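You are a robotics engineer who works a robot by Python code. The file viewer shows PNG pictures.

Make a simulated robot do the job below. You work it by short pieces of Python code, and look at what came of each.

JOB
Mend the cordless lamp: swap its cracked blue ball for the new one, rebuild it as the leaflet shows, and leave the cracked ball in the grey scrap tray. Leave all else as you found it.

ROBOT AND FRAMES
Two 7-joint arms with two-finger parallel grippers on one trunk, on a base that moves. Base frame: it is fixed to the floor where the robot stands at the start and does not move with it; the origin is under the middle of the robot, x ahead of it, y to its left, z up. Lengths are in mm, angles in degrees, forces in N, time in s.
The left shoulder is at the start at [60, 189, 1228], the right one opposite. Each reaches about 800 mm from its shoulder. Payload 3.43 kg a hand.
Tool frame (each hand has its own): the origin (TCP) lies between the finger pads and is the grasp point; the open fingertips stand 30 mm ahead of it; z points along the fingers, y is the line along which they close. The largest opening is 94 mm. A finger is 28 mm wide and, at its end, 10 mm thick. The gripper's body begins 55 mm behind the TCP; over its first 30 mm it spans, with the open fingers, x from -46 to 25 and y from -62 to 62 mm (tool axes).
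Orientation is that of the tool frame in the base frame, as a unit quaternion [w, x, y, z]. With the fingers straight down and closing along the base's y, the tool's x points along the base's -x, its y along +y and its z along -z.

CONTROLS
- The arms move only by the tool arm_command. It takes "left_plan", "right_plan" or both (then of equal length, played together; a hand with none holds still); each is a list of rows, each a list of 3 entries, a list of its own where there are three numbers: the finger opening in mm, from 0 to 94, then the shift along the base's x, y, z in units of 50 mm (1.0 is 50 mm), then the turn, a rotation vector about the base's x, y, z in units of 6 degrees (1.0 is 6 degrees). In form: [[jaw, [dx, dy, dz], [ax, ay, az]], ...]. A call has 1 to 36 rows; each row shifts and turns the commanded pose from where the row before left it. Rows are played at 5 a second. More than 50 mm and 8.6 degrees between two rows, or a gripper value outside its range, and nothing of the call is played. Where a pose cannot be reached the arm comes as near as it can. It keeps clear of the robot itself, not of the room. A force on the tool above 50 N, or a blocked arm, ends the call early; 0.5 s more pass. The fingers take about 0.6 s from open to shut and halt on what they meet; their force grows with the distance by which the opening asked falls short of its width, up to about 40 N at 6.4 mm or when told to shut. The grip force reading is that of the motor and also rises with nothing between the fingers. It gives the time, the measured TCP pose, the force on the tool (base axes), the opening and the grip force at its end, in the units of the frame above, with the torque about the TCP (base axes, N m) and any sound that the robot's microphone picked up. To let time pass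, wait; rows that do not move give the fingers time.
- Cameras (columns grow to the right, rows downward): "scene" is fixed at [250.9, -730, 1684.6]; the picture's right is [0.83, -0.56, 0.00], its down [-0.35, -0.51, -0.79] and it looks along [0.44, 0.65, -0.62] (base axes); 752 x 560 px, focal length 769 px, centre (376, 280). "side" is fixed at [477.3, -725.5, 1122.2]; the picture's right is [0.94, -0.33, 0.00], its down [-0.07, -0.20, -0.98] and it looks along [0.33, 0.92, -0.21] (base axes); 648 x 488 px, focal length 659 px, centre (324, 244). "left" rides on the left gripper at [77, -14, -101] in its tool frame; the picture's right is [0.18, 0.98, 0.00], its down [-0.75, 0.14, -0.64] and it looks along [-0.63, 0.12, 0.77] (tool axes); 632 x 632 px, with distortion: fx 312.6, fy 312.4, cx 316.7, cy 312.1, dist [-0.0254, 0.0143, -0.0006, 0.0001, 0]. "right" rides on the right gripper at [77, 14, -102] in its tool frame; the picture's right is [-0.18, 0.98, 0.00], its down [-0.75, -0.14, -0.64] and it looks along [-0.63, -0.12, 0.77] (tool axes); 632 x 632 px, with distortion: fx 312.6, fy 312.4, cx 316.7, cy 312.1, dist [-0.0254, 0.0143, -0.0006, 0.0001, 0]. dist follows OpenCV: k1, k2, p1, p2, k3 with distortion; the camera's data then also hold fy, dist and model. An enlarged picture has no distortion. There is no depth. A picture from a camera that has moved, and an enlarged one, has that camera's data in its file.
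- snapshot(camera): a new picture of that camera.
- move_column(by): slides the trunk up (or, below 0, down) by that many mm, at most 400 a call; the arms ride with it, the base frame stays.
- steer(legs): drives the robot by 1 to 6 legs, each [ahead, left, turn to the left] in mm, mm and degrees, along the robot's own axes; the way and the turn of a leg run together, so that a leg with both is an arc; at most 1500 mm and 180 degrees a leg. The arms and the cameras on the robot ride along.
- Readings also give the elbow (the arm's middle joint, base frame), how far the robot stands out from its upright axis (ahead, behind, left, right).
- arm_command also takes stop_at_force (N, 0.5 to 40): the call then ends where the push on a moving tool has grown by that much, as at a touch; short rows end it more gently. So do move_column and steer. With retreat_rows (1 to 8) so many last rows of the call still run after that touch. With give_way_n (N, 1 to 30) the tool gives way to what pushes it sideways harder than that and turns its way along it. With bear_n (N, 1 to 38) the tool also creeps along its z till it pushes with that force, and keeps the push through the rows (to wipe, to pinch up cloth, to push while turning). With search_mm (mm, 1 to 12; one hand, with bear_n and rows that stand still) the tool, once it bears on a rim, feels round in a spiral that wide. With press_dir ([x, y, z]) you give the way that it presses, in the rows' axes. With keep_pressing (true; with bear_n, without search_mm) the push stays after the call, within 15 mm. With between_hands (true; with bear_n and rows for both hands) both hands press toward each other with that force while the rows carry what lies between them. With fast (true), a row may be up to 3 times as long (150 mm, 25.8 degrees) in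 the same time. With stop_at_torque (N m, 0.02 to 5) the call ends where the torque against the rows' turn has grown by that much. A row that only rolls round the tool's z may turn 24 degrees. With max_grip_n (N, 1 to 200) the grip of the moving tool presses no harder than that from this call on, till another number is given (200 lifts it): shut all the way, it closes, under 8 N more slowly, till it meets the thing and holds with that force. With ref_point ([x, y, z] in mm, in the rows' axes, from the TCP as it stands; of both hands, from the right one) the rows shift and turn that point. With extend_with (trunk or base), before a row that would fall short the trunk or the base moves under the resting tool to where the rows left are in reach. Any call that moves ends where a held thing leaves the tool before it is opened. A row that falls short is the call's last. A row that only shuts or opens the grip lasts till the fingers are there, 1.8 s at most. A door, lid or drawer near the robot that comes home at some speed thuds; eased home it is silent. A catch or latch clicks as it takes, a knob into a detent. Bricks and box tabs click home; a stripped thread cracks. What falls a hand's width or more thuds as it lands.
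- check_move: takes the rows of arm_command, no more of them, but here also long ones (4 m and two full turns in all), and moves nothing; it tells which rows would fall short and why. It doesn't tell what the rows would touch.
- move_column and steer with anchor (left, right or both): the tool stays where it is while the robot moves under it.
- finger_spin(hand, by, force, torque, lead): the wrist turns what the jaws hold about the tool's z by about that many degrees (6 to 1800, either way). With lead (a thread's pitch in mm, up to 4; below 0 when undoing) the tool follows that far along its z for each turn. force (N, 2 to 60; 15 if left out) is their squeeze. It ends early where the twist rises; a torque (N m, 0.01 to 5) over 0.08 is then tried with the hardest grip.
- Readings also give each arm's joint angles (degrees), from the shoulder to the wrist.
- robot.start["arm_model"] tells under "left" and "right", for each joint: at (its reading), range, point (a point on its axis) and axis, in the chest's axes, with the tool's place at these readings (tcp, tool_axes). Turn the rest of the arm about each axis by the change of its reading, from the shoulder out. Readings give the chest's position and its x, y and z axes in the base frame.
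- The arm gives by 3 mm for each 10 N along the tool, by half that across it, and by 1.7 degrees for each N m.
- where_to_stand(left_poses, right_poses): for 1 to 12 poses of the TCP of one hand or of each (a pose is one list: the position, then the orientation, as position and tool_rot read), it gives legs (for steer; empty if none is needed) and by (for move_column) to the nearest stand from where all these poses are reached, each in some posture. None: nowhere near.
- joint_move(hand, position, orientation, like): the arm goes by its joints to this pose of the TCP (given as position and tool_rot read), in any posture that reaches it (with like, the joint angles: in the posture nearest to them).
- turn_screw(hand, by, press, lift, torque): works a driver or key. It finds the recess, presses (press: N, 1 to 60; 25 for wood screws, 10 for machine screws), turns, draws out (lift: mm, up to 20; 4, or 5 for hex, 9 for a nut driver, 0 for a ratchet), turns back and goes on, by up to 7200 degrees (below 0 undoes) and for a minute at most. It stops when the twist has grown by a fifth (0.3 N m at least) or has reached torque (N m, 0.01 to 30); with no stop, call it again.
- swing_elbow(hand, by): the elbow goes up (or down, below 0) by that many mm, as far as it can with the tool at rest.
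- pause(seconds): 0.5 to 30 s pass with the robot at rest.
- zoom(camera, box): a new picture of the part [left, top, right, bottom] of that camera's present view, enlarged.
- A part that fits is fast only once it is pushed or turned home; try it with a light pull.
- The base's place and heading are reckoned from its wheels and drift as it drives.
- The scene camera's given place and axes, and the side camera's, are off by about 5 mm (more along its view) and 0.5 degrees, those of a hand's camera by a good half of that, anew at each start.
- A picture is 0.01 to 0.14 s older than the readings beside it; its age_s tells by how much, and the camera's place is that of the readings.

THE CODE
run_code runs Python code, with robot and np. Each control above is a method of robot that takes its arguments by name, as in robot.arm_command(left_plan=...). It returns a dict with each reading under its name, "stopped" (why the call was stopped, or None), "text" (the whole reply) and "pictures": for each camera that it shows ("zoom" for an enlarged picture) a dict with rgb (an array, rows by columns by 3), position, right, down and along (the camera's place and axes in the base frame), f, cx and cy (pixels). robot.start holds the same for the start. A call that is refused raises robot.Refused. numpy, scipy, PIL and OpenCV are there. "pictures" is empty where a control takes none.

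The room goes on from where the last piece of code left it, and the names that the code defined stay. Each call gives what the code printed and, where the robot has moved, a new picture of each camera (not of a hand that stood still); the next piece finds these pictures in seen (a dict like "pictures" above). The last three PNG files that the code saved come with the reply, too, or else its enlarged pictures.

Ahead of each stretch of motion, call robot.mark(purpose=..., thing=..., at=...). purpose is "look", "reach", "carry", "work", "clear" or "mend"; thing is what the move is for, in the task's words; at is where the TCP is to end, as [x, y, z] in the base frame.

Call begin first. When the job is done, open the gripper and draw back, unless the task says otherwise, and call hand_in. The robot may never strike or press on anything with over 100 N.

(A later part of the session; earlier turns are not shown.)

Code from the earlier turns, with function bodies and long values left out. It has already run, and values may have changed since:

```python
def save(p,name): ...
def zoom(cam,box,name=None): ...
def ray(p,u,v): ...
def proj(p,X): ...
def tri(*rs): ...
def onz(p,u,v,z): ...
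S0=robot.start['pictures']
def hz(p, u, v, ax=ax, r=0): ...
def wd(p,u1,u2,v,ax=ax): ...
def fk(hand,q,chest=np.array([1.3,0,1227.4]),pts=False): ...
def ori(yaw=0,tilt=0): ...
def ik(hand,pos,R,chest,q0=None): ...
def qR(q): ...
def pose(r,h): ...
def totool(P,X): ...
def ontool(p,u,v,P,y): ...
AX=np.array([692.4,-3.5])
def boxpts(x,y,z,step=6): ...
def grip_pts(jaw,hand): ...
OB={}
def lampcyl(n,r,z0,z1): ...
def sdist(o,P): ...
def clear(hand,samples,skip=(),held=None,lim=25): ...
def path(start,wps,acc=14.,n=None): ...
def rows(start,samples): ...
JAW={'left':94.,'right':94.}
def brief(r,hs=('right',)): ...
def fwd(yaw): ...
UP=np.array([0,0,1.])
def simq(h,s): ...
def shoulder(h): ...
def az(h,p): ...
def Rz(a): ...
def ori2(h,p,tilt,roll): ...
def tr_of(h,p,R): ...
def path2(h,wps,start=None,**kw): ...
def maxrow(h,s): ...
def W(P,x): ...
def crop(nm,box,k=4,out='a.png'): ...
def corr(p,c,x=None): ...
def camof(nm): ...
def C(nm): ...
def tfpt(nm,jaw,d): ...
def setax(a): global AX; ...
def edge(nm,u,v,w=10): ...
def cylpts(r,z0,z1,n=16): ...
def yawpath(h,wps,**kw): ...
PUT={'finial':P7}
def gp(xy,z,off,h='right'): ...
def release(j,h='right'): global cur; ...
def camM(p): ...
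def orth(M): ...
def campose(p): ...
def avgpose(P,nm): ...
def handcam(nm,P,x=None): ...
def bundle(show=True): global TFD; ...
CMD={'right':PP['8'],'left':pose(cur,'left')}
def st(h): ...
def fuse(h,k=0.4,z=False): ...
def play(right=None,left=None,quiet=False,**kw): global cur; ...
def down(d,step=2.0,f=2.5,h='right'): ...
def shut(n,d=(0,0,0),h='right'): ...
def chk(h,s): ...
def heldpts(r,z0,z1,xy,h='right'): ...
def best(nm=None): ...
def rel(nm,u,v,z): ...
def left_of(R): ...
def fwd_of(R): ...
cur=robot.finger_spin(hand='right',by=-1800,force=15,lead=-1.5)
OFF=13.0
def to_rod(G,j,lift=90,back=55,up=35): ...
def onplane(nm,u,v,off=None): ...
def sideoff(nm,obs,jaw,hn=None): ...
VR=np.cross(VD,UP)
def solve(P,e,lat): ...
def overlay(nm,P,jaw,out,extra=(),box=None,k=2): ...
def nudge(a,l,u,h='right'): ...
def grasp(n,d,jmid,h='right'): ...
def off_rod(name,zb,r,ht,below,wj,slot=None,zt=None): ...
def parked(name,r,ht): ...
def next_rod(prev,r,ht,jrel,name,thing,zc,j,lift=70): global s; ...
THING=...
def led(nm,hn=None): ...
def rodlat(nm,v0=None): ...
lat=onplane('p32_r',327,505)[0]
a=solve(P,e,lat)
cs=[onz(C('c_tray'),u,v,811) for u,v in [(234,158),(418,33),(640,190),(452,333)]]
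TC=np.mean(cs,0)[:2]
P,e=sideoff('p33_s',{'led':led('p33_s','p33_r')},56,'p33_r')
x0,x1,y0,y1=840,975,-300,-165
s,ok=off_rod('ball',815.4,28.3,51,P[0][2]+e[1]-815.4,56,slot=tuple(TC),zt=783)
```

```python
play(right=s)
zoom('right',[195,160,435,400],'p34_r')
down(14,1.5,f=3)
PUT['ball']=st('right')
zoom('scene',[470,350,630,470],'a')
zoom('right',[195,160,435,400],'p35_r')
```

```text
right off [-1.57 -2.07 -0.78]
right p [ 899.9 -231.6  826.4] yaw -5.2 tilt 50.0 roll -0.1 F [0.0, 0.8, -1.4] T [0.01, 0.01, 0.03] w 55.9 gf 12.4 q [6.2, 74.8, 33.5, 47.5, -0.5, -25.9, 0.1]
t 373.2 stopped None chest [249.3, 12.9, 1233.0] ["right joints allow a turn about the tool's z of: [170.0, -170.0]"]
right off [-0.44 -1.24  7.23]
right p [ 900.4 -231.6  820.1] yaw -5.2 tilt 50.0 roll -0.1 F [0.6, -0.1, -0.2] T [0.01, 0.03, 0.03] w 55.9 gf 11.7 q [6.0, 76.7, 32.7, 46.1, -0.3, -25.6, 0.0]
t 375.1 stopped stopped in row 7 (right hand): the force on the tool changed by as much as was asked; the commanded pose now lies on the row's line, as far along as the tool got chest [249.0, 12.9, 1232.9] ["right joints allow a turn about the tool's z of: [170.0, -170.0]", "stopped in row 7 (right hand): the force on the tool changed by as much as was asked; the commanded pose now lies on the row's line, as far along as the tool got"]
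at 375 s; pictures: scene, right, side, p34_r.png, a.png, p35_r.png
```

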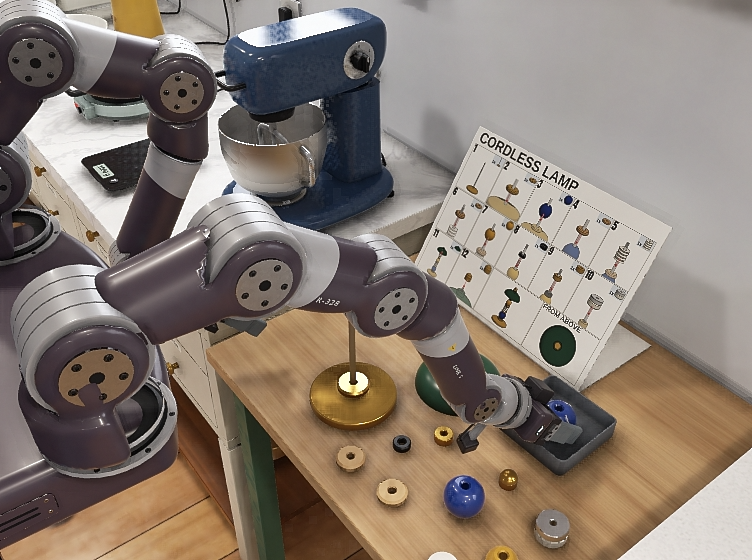

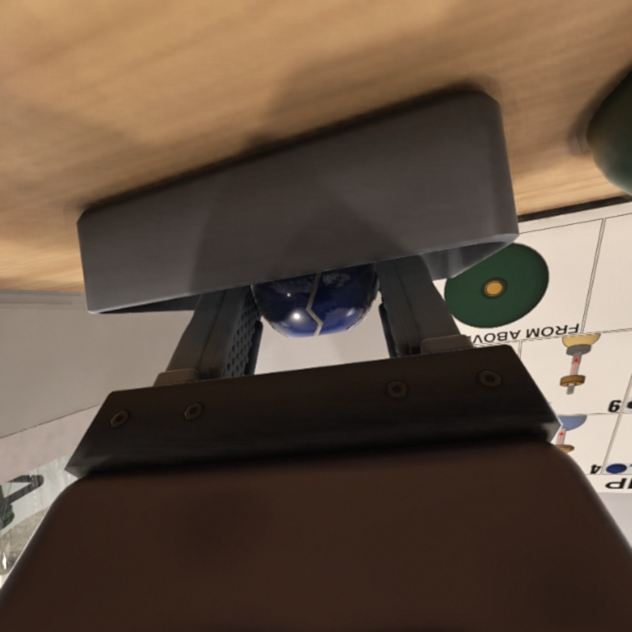

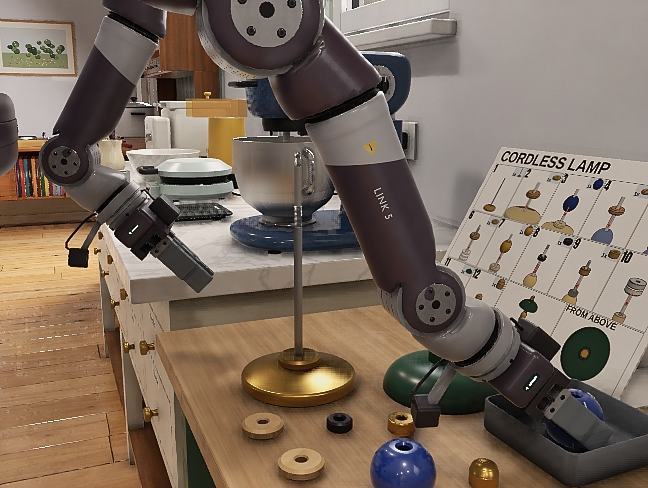

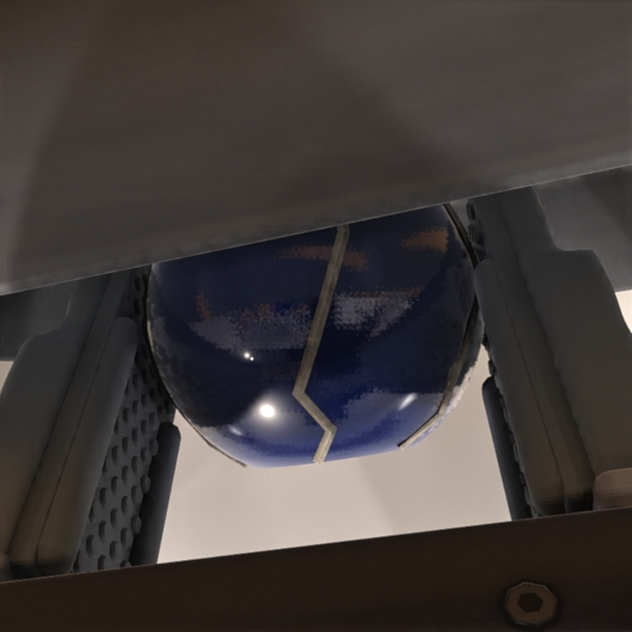

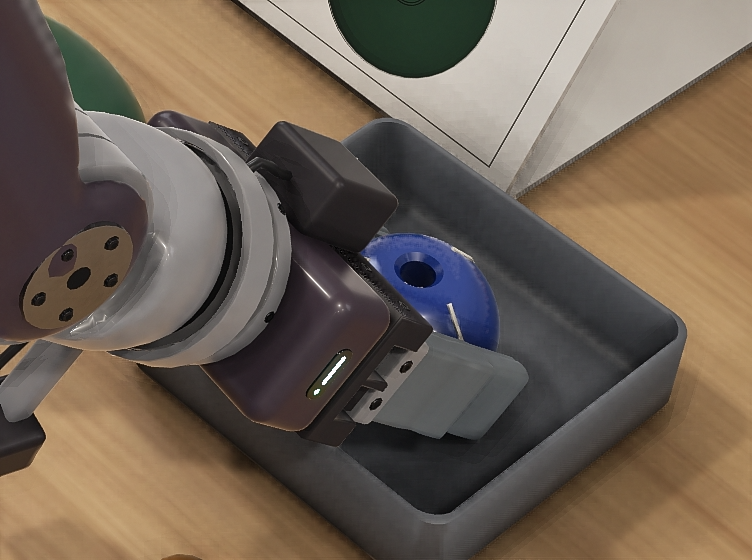

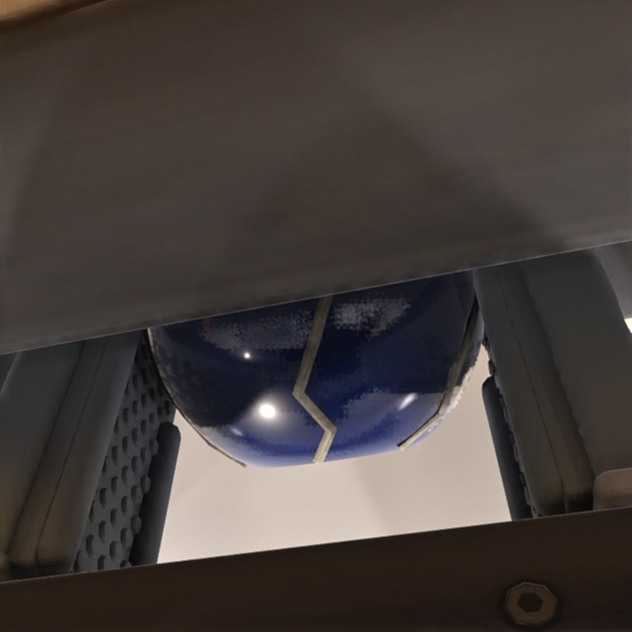

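```python
OB['ballP']=('cyl',913.5,-232.5,28.3,783,833);OB['newball']=('cyl',709.1,-261,28.3,780,829)
robot.mark(purpose='clear',thing=THING['ball'],at=list(st('right')[0]))
release(68)
p0=st('right')[0];G=gp((709.1,-261),817,OFF-0.5)
s=path2('right',[dict(p=p0+UP*90-fwd_of(st('right')[1])*10,r=45),dict(p=G+UP*85,j=72,r=45),dict(p=G,v=24)])
print(G,clear('right',s));chk('right',s)
robot.mark(purpose='reach',thing=THING['newball'],at=list(G))
play(right=s)
zoom('right',[195,160,435,400],'p36_r')
zoom('scene',[385,430,525,535],'p36_c')
zoom('side',[290,370,450,488],'p36_s')
```

```text
[ 696.88 -258.38  817.  ] {('trayL', 'f'): (1.3, 0), ('trayR', 'f'): (1.5, 0), ('ballP', 'f'): (5.2, 0), ('table', 'f'): (6.4, 11), ('newball', 'f'): (7.7, 11), ('trayF', 'f'): (20.3, 0), ('table', 'b'): (21.0, 11), ('trayN', 'f'): (21.8, 0), ('newball', 'b'): (24.3, 0)}
every row is in reach 12 (np.float64(39.8), np.float64(1.6))
right off [ 0.92 -0.92  0.5 ]
right p [ 697.8 -259.3  817.5] yaw -11.8 tilt 49.8 roll 0.2 F [-0.1, 0.4, 0.0] T [-0.01, -0.01, 0.01] w 72.2 gf 0.0 q [13.5, 54.7, 62.3, 73.5, -1.2, -60.4, 0.0]
t 378.5 stopped None chest [248.0, 13.7, 1233.0] ["right joints allow a turn about the tool's z of: [170.0, -170.0]"]
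at 379 s; pictures: scene, right, side, p36_r.png, p36_c.png, p36_s.png
```

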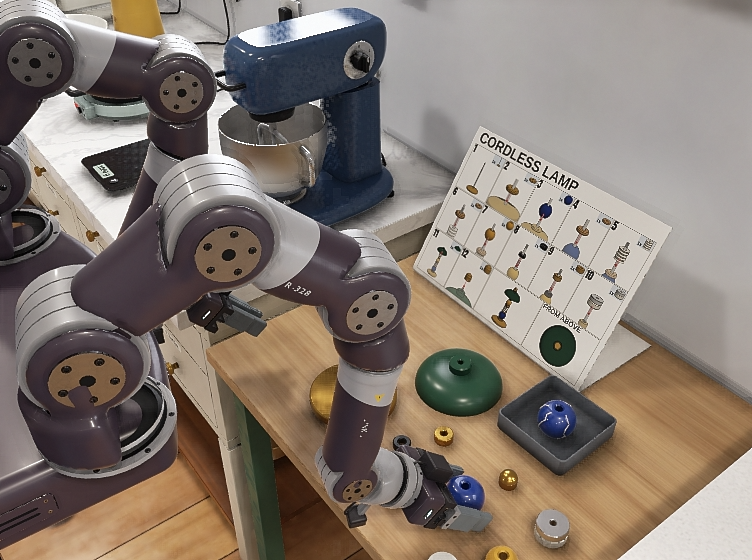

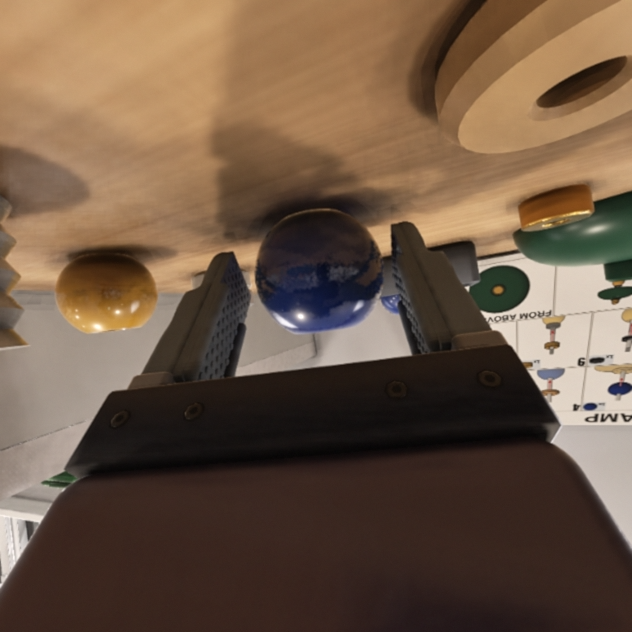

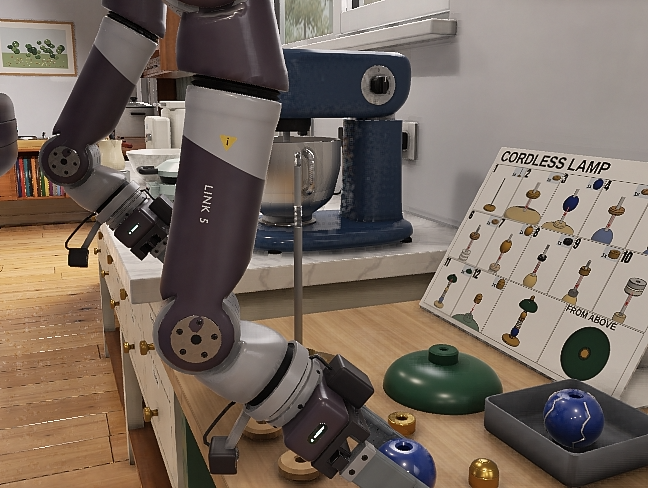

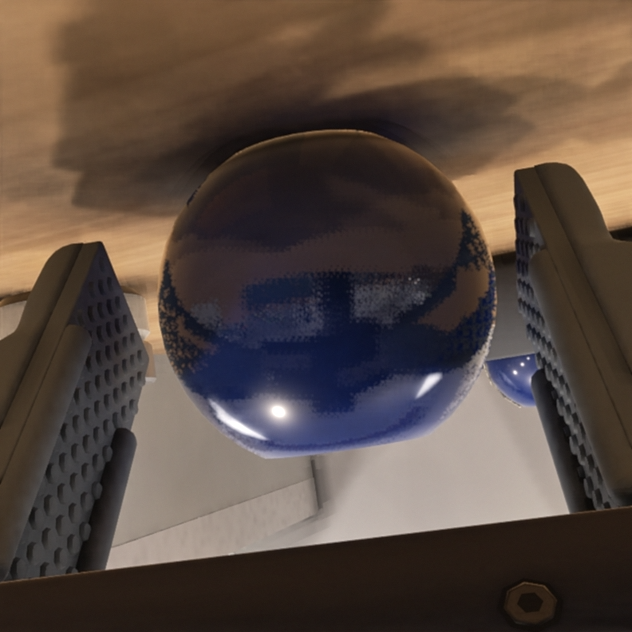

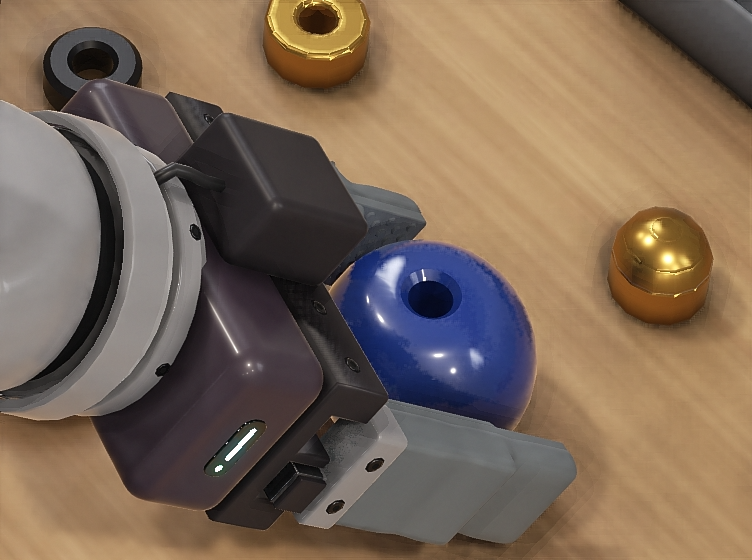

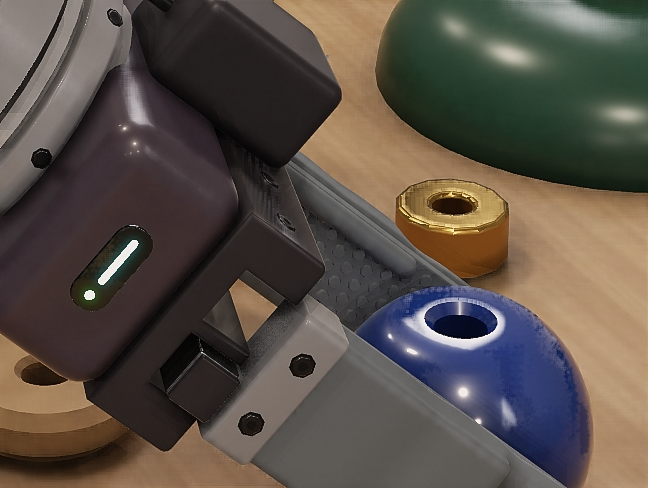

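```python
print(onplane('p36_r',328,297))
grasp(18,nudge(0,1.5,-0.8),63)
zoom('right',[195,160,435,400],'p37_r')
TIP=1061.5
def to_tip(name,r,ht,below,wj,gap=7,off=None,bias=(0,0)):
    off=OFF if off is None else off
    p0,R0,_=st('right'); c=p0+fwd_of(R0)*off; OB.pop(name+'P',None); OB.pop(name,None)
    G=gp(AX,TIP+gap+below,off-1.7); a=az('right',AX); G=G+fwd(a)*bias[0]+fwd(a+90)*bias[1]
    d=G-p0; d[2]=0; L=np.linalg.norm(d); u=d/L
    s=path2('right',[dict(p=p0+UP*min(150,max(90,L*0.9)),r=70),dict(p=G-u*min(75,L*0.62)+UP*28,r=45),dict(p=G+UP*20,r=16,v=30),dict(p=G,v=14)])
    cc=clear('right',[(p,R,wj) for p,R,j in s],held=heldpts(r,p0[2]-below,p0[2]-below+ht,c[:2]));print(G,cc)
    t=robot.check_move(right_plan=rows(st('right'),s)[:36])['text'];print(t,len(s),maxrow('right',s))
    bad=[k for k,v in cc.items() if v[0]<4 and k[0]!='table']
    if t.startswith('every row') and not bad:
        robot.mark(purpose='carry',thing=THING[name],at=list(G)); play(right=s); return True
    print('NOT PLAYED',bad); return False
if 54<cur['right_grip_width']<59 and to_tip('newball',28.3,50,37.5,56):
    zoom('side',[240,85,360,175],'p38_s')
    zoom('right',[195,130,435,370],'p38_r')
```

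```text
(2.57, -13.67)
right off [ 0.04 -1.12  0.2 ]
right p [ 697.6 -258.4  816.6] yaw -11.9 tilt 49.9 roll 0.1 F [-0.2, 0.1, 0.2] T [-0.04, -0.02, -0.03] w 57.7 gf 15.3 q [13.0, 54.9, 62.3, 73.3, -0.6, -60.6, 0.0]
t 380.2 stopped None chest [247.9, 13.6, 1233.0] ["right joints allow a turn about the tool's z of: [170.0, -170.0]"]
[ 684.8    -5.04 1106.  ] {('table', 'h'): (6.0, 0), ('table', 'f'): (13.5, 0), ('rod', 'h'): (22.7, 15)}
every row is in reach 16 (np.float64(40.7), np.float64(4.5))
!! far from commanded [   7.14 -118.12    0.  ]
right off [  11.9  -196.86  -89.6 ]
right p [ 696.7 -201.9 1016.4] yaw -4.5 tilt 50.0 roll -0.4 F [-0.9, -0.5, 0.2] T [0.02, 0.0, -0.03] w 33.9 gf 0.0 q [3.8, 9.9, 57.4, 110.9, 1.7, -48.3, -0.8]
t 382.3 stopped stopped in row 9 (right hand): the held thing left the tool; the commanded pose is now the measured one chest [248.7, 11.9, 1232.9] ["right joints allow a turn about the tool's z of: [170.0, -170.0]", 'stopped in row 9 (right hand): the held thing left the tool; the commanded pose is now the measured one']
at 384 s; pictures: scene, right, side, p37_r.png, p38_s.png, p38_r.png
```

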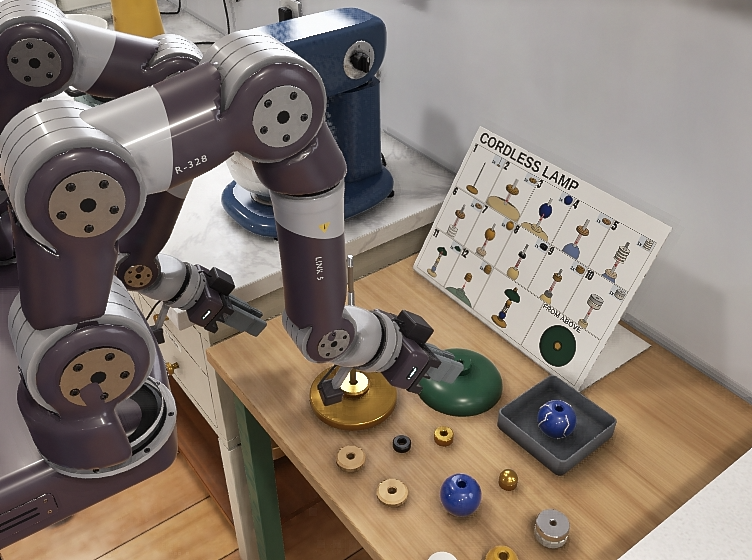

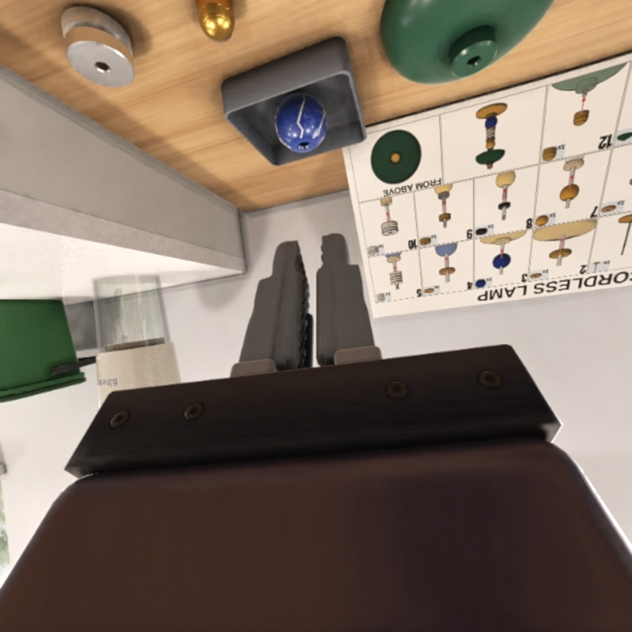

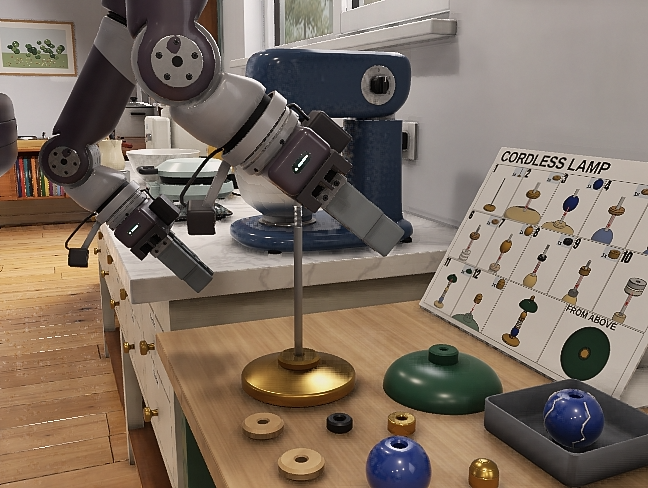

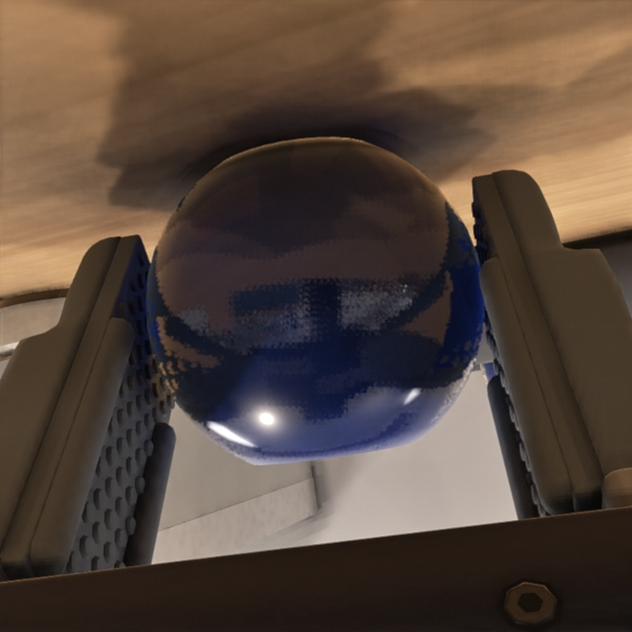

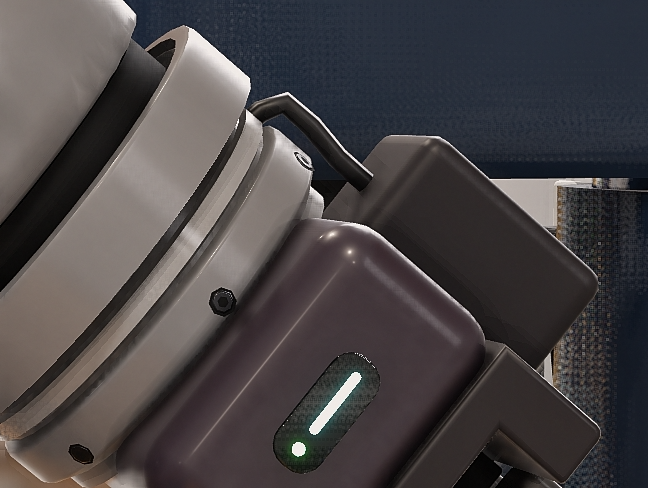

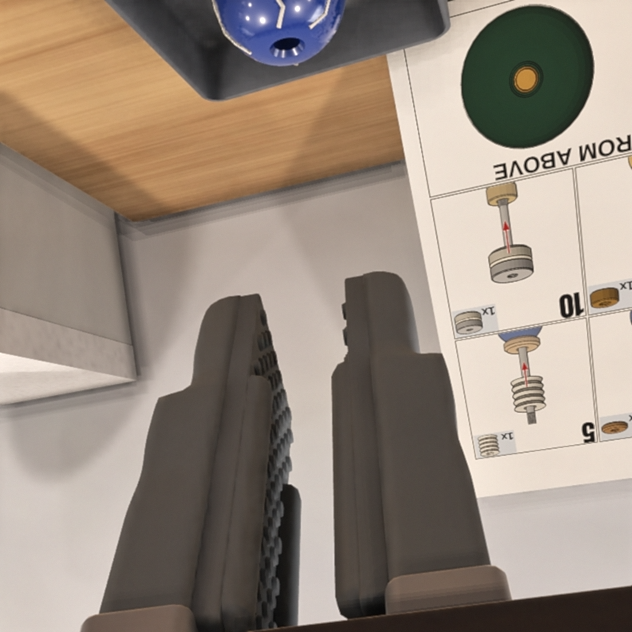

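```python
zoom('side',[355,421,445,488],'nb2_s')
zoom('scene',[416,460,506,527],'nb2_c')
r=robot.snapshot(camera='right'); print(r['text'])
print(cur['text'])
```

```text
taken
time_s: 382.3
left_position: [589.5, 142.9, 899.3]
left_tool_rot: [0.374, 0.1, 0.921, -0.037]
left_wrist_force: [0.3, -0.6, 0.3]
left_wrist_torque: [0.01, -0.02, -0.02]
left_grip_width: 16.0
left_finger_force: 0.2
left_joint angles: [-12.0, 34.8, 65.0, 107.9, -0.4, -72.1, -0.7]
left_elbow: [539.8, 153.7, 1304.5]
right_position: [696.7, -201.9, 1016.4]
right_tool_rot: [0.422, 0.034, 0.906, -0.02]
right_wrist_force: [-0.9, -0.5, 0.2]
right_wrist_torque: [0.02, 0.0, -0.03]
right_grip_width: 33.9
right_finger_force: 0.0
right_joint angles: [3.8, 9.9, 57.4, 110.9, 1.7, -48.3, -0.8]
right_elbow: [495.1, -183.8, 1417.7]
right joints allow a turn about the tool's z of: [170.0, -170.0]
trunk travel left (down, up): [-806.0, 184.0]
robot x, y, heading: [249.4, 11.9, 0.5]
stands out: [482.0, 250.0, 265.0, 265.0]
chest position: [248.7, 11.9, 1232.9]
chest axes: [[1.0, 0.0097, -0.0021], [-0.0097, 1.0, 0.0011], [0.0021, -0.0011, 1.0]]
stopped in row 9 (right hand): the held thing left the tool; the commanded pose is now the measured one
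at 384 s; pictures: nb2_s.png, nb2_c.png
```

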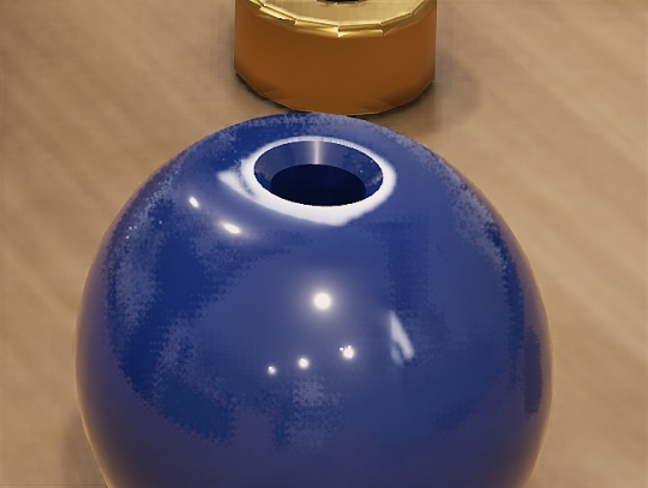

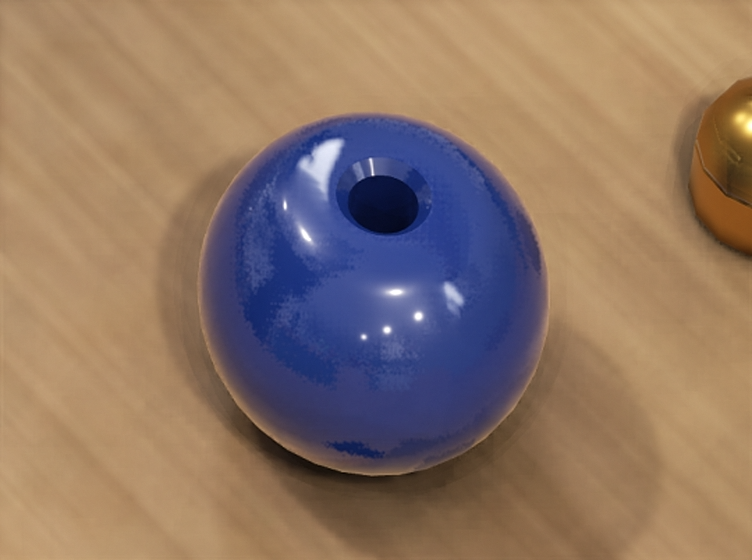

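```python
X,e=tri(ray(C('nb2_s'),318.5,174),ray(C('nb2_c'),384,196));X0,_=tri(ray(C('nb_s'),315.5,189),ray(C('nb_c'),379,192.5));print(X,e,X0)
NB=np.array([709.1,-261])+(X-X0)[:2]; OB['newball']=('cyl',*NB,28.3,780,829)
JAW['right']=20; CMD['right']=best('p38_r'); CMD['right']=pose(cur,'right')
G=gp(NB,816,OFF-1.0)+fwd(az('right',NB)+90)*1.2
s=path2('right',[dict(p=G+UP*80,j=72,r=45),dict(p=G,v=24)])
print(G,clear('right',s));chk('right',s)
robot.mark(purpose='mend',thing=THING['newball'],at=list(G))
play(right=s)
zoom('right',[195,160,435,400],'p39_r')
zoom('side',[290,370,450,488],'p39_s')
```

```text
[ 706.86 -256.37  828.  ] [0.06, 0.06] [ 708.96 -261.06  828.11]
[ 695.47 -252.77  816.  ] {('table', 'f'): (5.4, 8), ('newball', 'f'): (6.5, 8), ('table', 'b'): (20.0, 8)}
every row is in reach 9 (np.float64(37.4), np.float64(2.1))
right off [-1.87  0.87  1.3 ]
right p [ 693.6 -251.9  817.3] yaw -11.3 tilt 50.3 roll 0.5 F [0.8, 0.9, -0.2] T [0.03, -0.02, 0.01] w 71.8 gf 0.1 q [12.4, 54.2, 64.0, 72.9, -0.7, -61.5, 0.4]
t 385.8 stopped None chest [248.6, 13.5, 1233.3] ["right joints allow a turn about the tool's z of: [170.0, -170.0]"]
at 386 s; pictures: scene, right, side, p39_r.png, p39_s.png
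```

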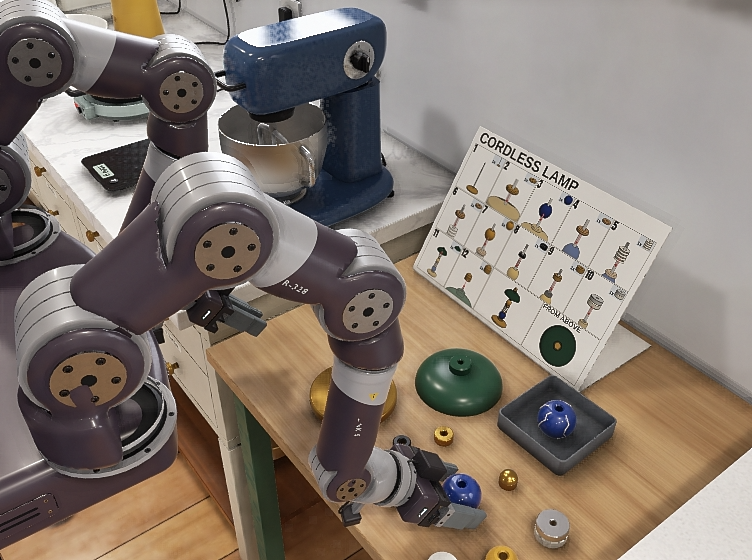

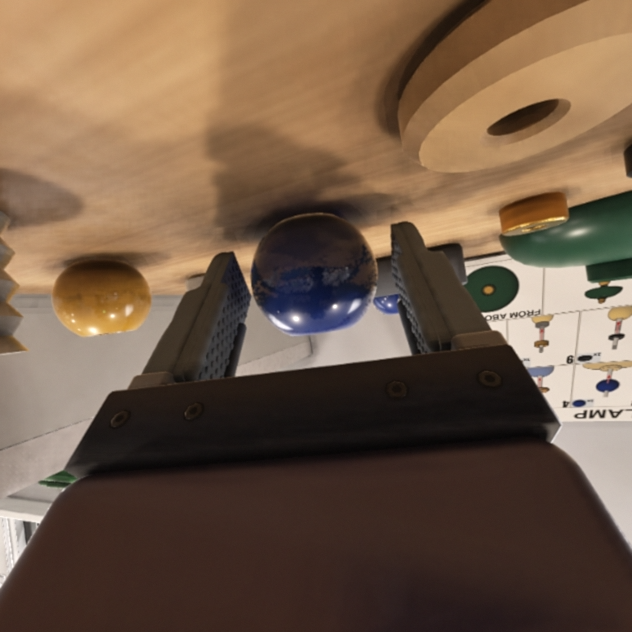

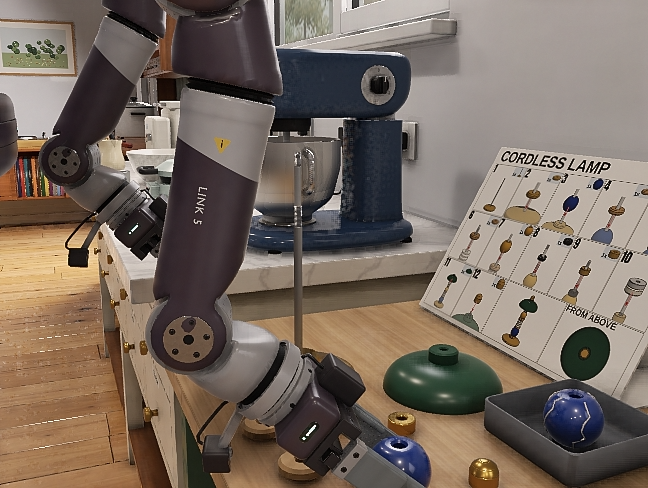

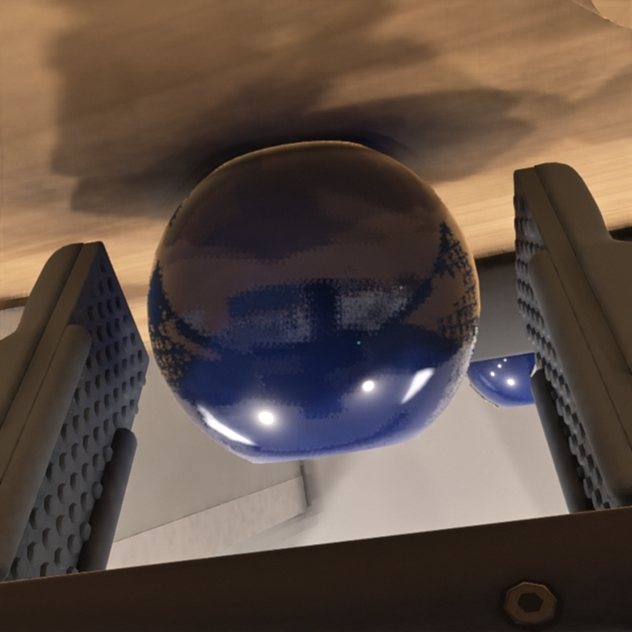

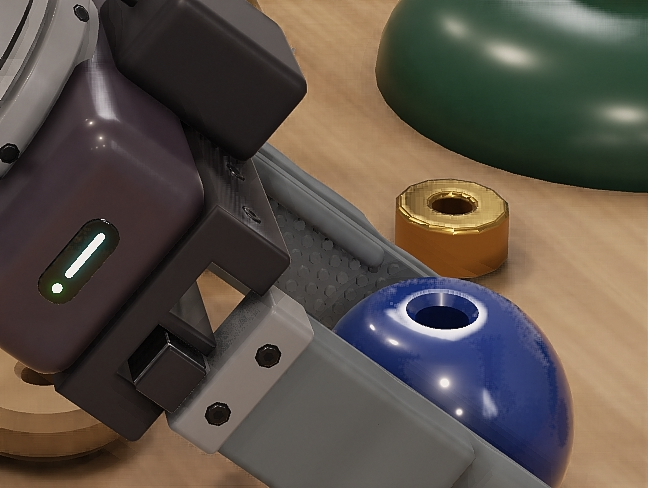

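```python
def grasp2(n,d,jmid,h='right'):
    p,R,j=st(h); d=np.array(d)
    return play(**{h:[(p+d,R,jmid),(p+d,R,0.)]+[(p+d,R,0.)]*2},max_grip_n=n)
grasp2(32,nudge(3.0,0,-1.2),63)
zoom('right',[195,160,435,400],'p40_r')
zoom('side',[290,370,450,488],'p40_s')
p,R,j=st('right'); NBG=st('right')
play(right=[(p+UP*z,R,0.) for z in (1.5,4,8,12)])
zoom('right',[195,160,435,400],'p41_r')
```

```text
right off [-1.76  0.21  0.48]
right p [ 695.9 -252.8  815.8] yaw -11.3 tilt 50.0 roll 0.5 F [-0.4, -0.1, 1.1] T [-0.02, 0.01, -0.01] w 57.6 gf 31.0 q [12.2, 54.5, 63.5, 72.5, -0.7, -60.7, 0.5]
t 387.2 stopped None chest [248.6, 13.4, 1233.3] ["right joints allow a turn about the tool's z of: [170.0, -170.0]"]
right off [-1.66 -0.08 -0.61]
right p [ 695.3 -253.   826.9] yaw -11.3 tilt 50.2 roll 0.3 F [-0.2, 1.0, -2.0] T [-0.01, -0.02, 0.01] w 57.6 gf 31.4 q [12.1, 51.8, 64.1, 74.8, -0.4, -61.0, 0.3]
t 388.5 stopped None chest [248.7, 13.3, 1233.2] ["right joints allow a turn about the tool's z of: [170.0, -170.0]"]
at 388 s; pictures: scene, right, side, p40_r.png, p40_s.png, p41_r.png
```

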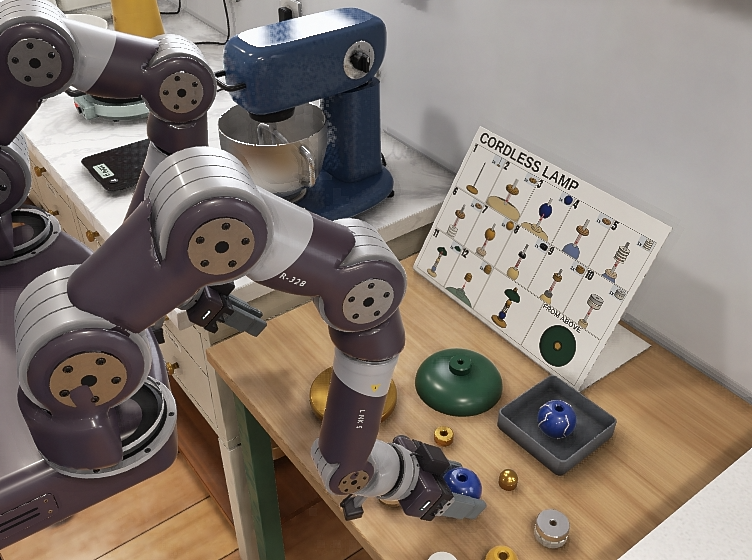

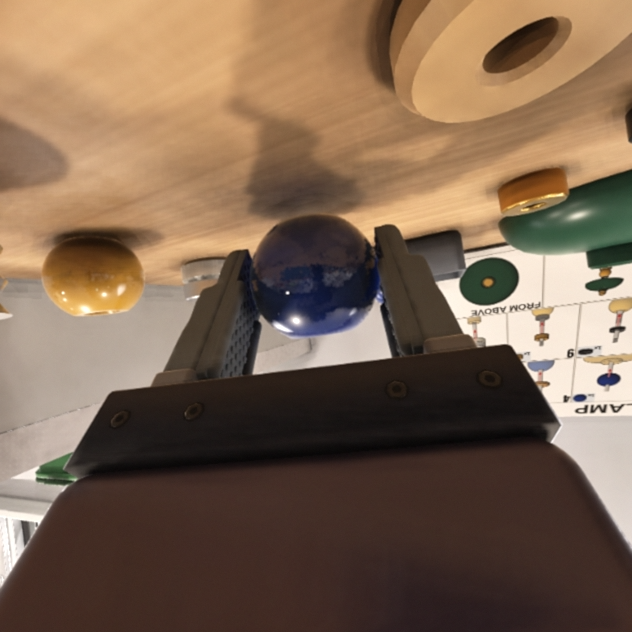

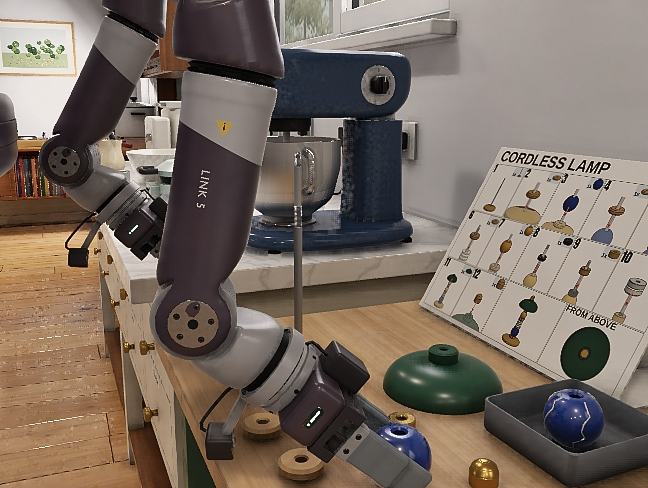

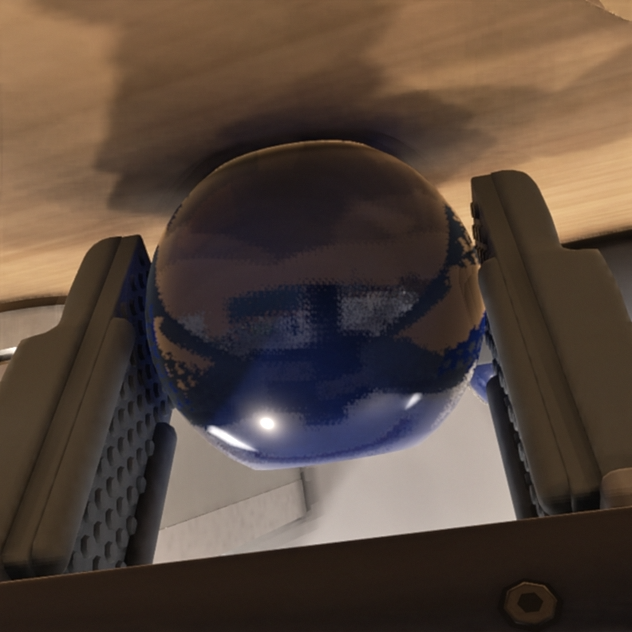

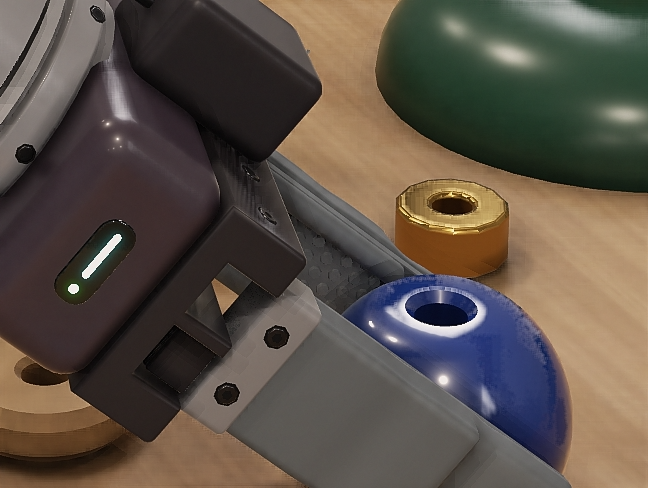

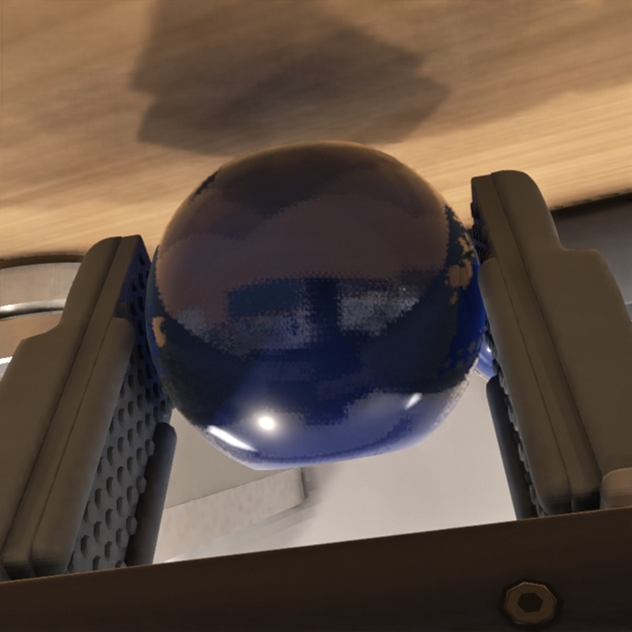

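```python
def to_tip(name,r,ht,below,wj,gap=7,off=None,bias=(0,0),v=36,acc=10.,**kw):
    off=OFF if off is None else off
    p0,R0,_=st('right'); c=p0+fwd_of(R0)*off; OB.pop(name+'P',None); OB.pop(name,None)
    G=gp(AX,TIP+gap+below,off-1.7); a=az('right',AX); G=G+fwd(a)*bias[0]+fwd(a+90)*bias[1]
    d=G-p0; d[2]=0; L=np.linalg.norm(d); u=d/L
    s=path2('right',[dict(p=p0+UP*4,v=4),dict(p=p0+UP*min(150,max(110,L*0.9)),r=70,v=v),dict(p=G-u*min(75,L*0.62)+UP*24,r=45,v=v),dict(p=G+UP*16,r=14,v=28),dict(p=G,v=12)],acc=acc)
    cc=clear('right',[(p,R,wj) for p,R,j in s],held=heldpts(r,p0[2]-below,p0[2]-below+ht,c[:2]));print(G,cc)
    t=robot.check_move(right_plan=rows(st('right'),s)[:36])['text'];print(t,len(s),maxrow('right',s))
    bad=[k for k,v in cc.items() if v[0]<4 and k[0]!='table']
    if t.startswith('every row') and not bad:
        robot.mark(purpose='carry',thing=THING[name],at=list(G)); play(right=s,**kw); return True
    print('NOT PLAYED',bad); return False
if to_tip('newball',28.3,50,36.5,57,v=32,acc=8.,max_grip_n=38):
    zoom('side',[240,85,360,175],'p42_s')
    zoom('right',[195,130,435,370],'p42_r')
```

```text
[ 684.8    -5.05 1105.  ] {('table', 'h'): (13.5, 0), ('table', 'f'): (20.0, 0), ('rod', 'h'): (22.7, 19)}
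every row is in reach 20 (np.float64(30.9), np.float64(4.1))
right off [ 1.   -2.45  0.2 ]
right p [ 685.8   -7.5 1105.2] yaw 24.0 tilt 50.0 roll 0.1 F [-0.5, -0.9, -2.8] T [-0.02, 0.0, -0.01] w 57.1 gf 39.4 q [-23.4, -0.4, 46.4, 115.6, -0.3, -31.5, 0.3]
t 393.6 stopped None chest [247.3, 14.6, 1238.5] ["right joints allow a turn about the tool's z of: [170.0, -170.0]"]
at 394 s; pictures: scene, right, side, p42_s.png, p42_r.png
```

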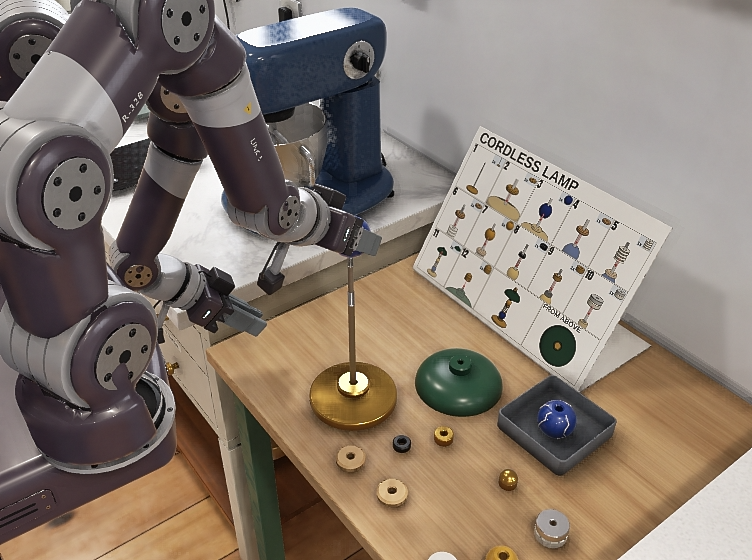

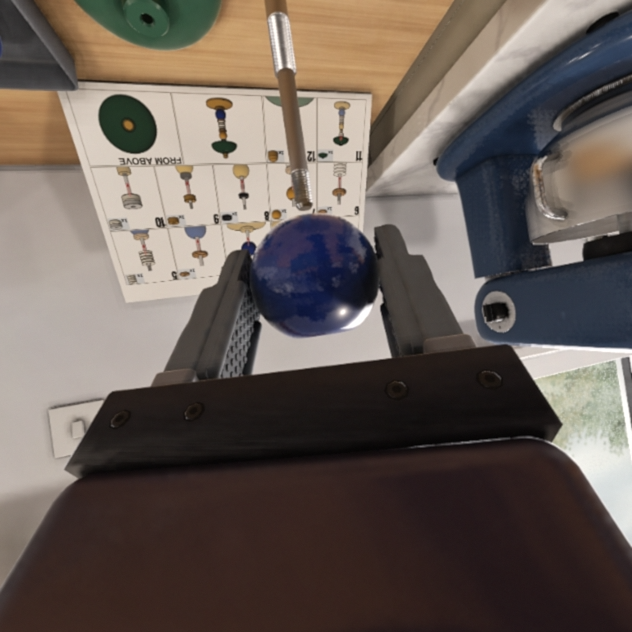

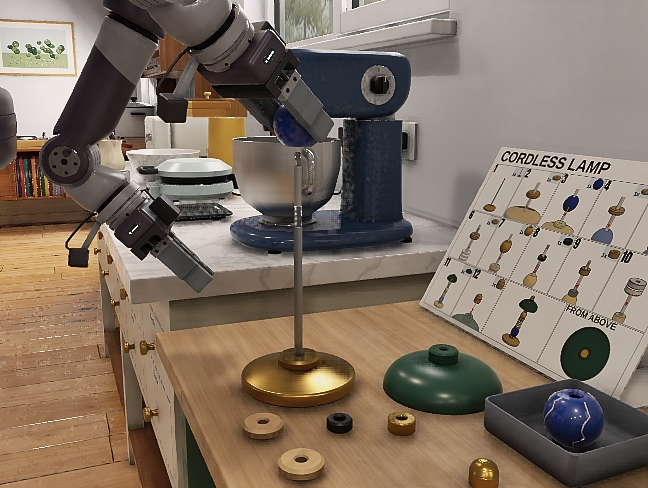

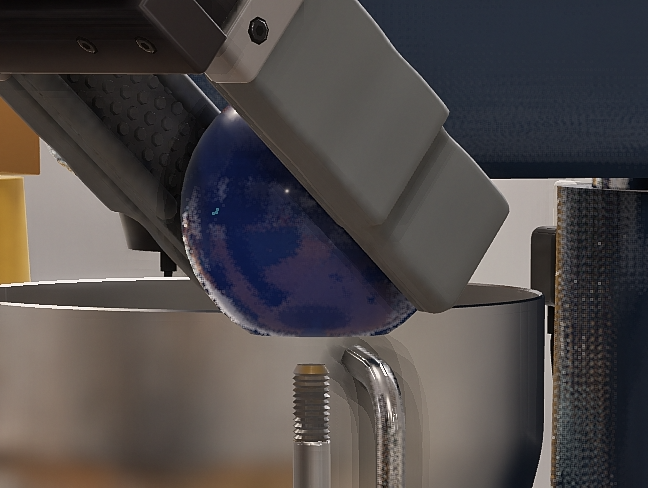

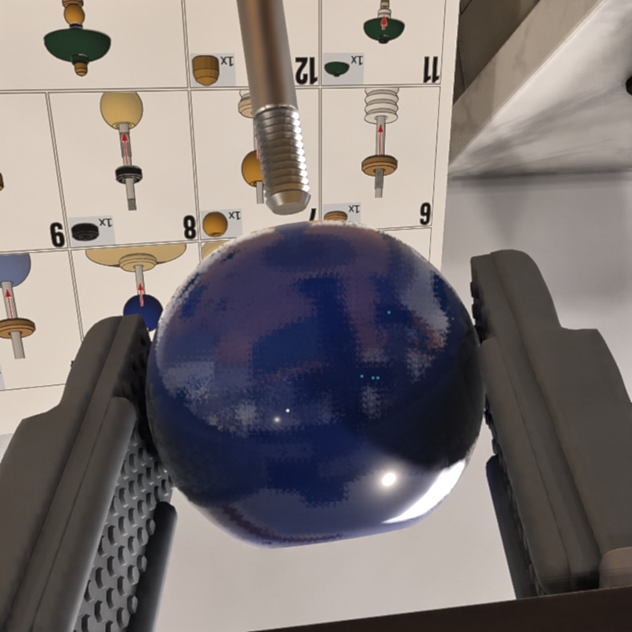

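```python
def sideu(nm,u,v):
    o,d=ray(C(nm),u,v); t=((AX-o[:2])@d[:2])/(d[:2]@d[:2]); X=o+d*t; return (X-np.r_[AX,0])@VR,X[2]
def align(ds,dl):
    """ds: rod minus part along the side view's right; dl: rod minus part to the left"""
    R=st('right')[1];f=fwd_of(R);l=left_of(R);a=(ds-dl*(l@VR))/(f@VR);print('rod is ahead %.2f left %.2f of the part'%(a,dl));return a,dl
r_=sideu('p42_s',312,365);b_=sideu('p42_s',316,336);bl=sideu('p42_s',181,215);print(r_,b_,bl[0]+28.25)
print(onplane('p42_r',289,205),onplane('p42_r',276,110),onplane('p42_r',316,387))
align(r_[0]-(b_[0]+bl[0]+28.25)/2,onplane('p42_r',289,205)[0]-onplane('p42_r',316,387)[0])
```

```text
(np.float64(0.5349818529625443), np.float64(1061.664631289733)) (np.float64(1.4296637136833459), np.float64(1067.7657235757883)) 1.5702938019418688
(0.02, -44.34) (0.11, -61.18) (0.21, -12.12)
rod is ahead -1.44 left -0.19 of the part
at 394 s; pictures: none, as the robot has not moved
```

```python
setax(AX+VR[:2]*0.5)
def slide(d0,zend,f=6,slow=8,over=4,extra=(0,0,0)):
    p,R,j=st('right'); q=p+np.array(d0)
    zs=[q[2]-1.5,q[2]-4,q[2]-7,q[2]-10.5,q[2]-15]
    z=zs[-1]; n=max(1,int(np.ceil((z-(zend+slow))/20))); zs+=list(np.linspace(z,zend+slow,n+1)[1:])
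    zs+=list(np.arange(zend+slow-2.5,zend-over-0.01,-1.6))
    ex=np.array(extra)
    s=[(np.r_[q[:2],z]+ex*min(1,(q[2]-z)/(q[2]-zend)),R,j) for z in zs]
    full=play(right=s,stop_at_force=f)
    return full
robot.mark(purpose='carry',thing=THING['newball'],at=list(gp(AX,852.5,OFF)))
slide(nudge(-1.3,-0.2,0),852.5)
zoom('side',[232,275,362,373],'p43_s')
zoom('right',[195,130,435,370],'p43_r')
```

```text
right off [-1.1   1.35  3.7 ]
right p [683.   -5.4 853.7] yaw 24.1 tilt 50.1 roll 0.3 F [0.7, 0.1, -0.4] T [-0.03, -0.02, -0.01] w 57.1 gf 39.7 q [-23.7, 48.4, 61.4, 78.3, 0.0, -58.2, 0.3]
t 405.4 stopped stopped in row 23 (right hand): the force on the tool changed by as much as was asked; the commanded pose now lies on the row's line, as far along as the tool got chest [247.7, 14.6, 1238.5] ["right joints allow a turn about the tool's z of: [170.0, -170.0]", "stopped in row 23 (right hand): the force on the tool changed by as much as was asked; the commanded pose now lies on the row's line, as far along as the tool got"]
at 405 s; pictures: scene, right, side, p43_s.png, p43_r.png
```

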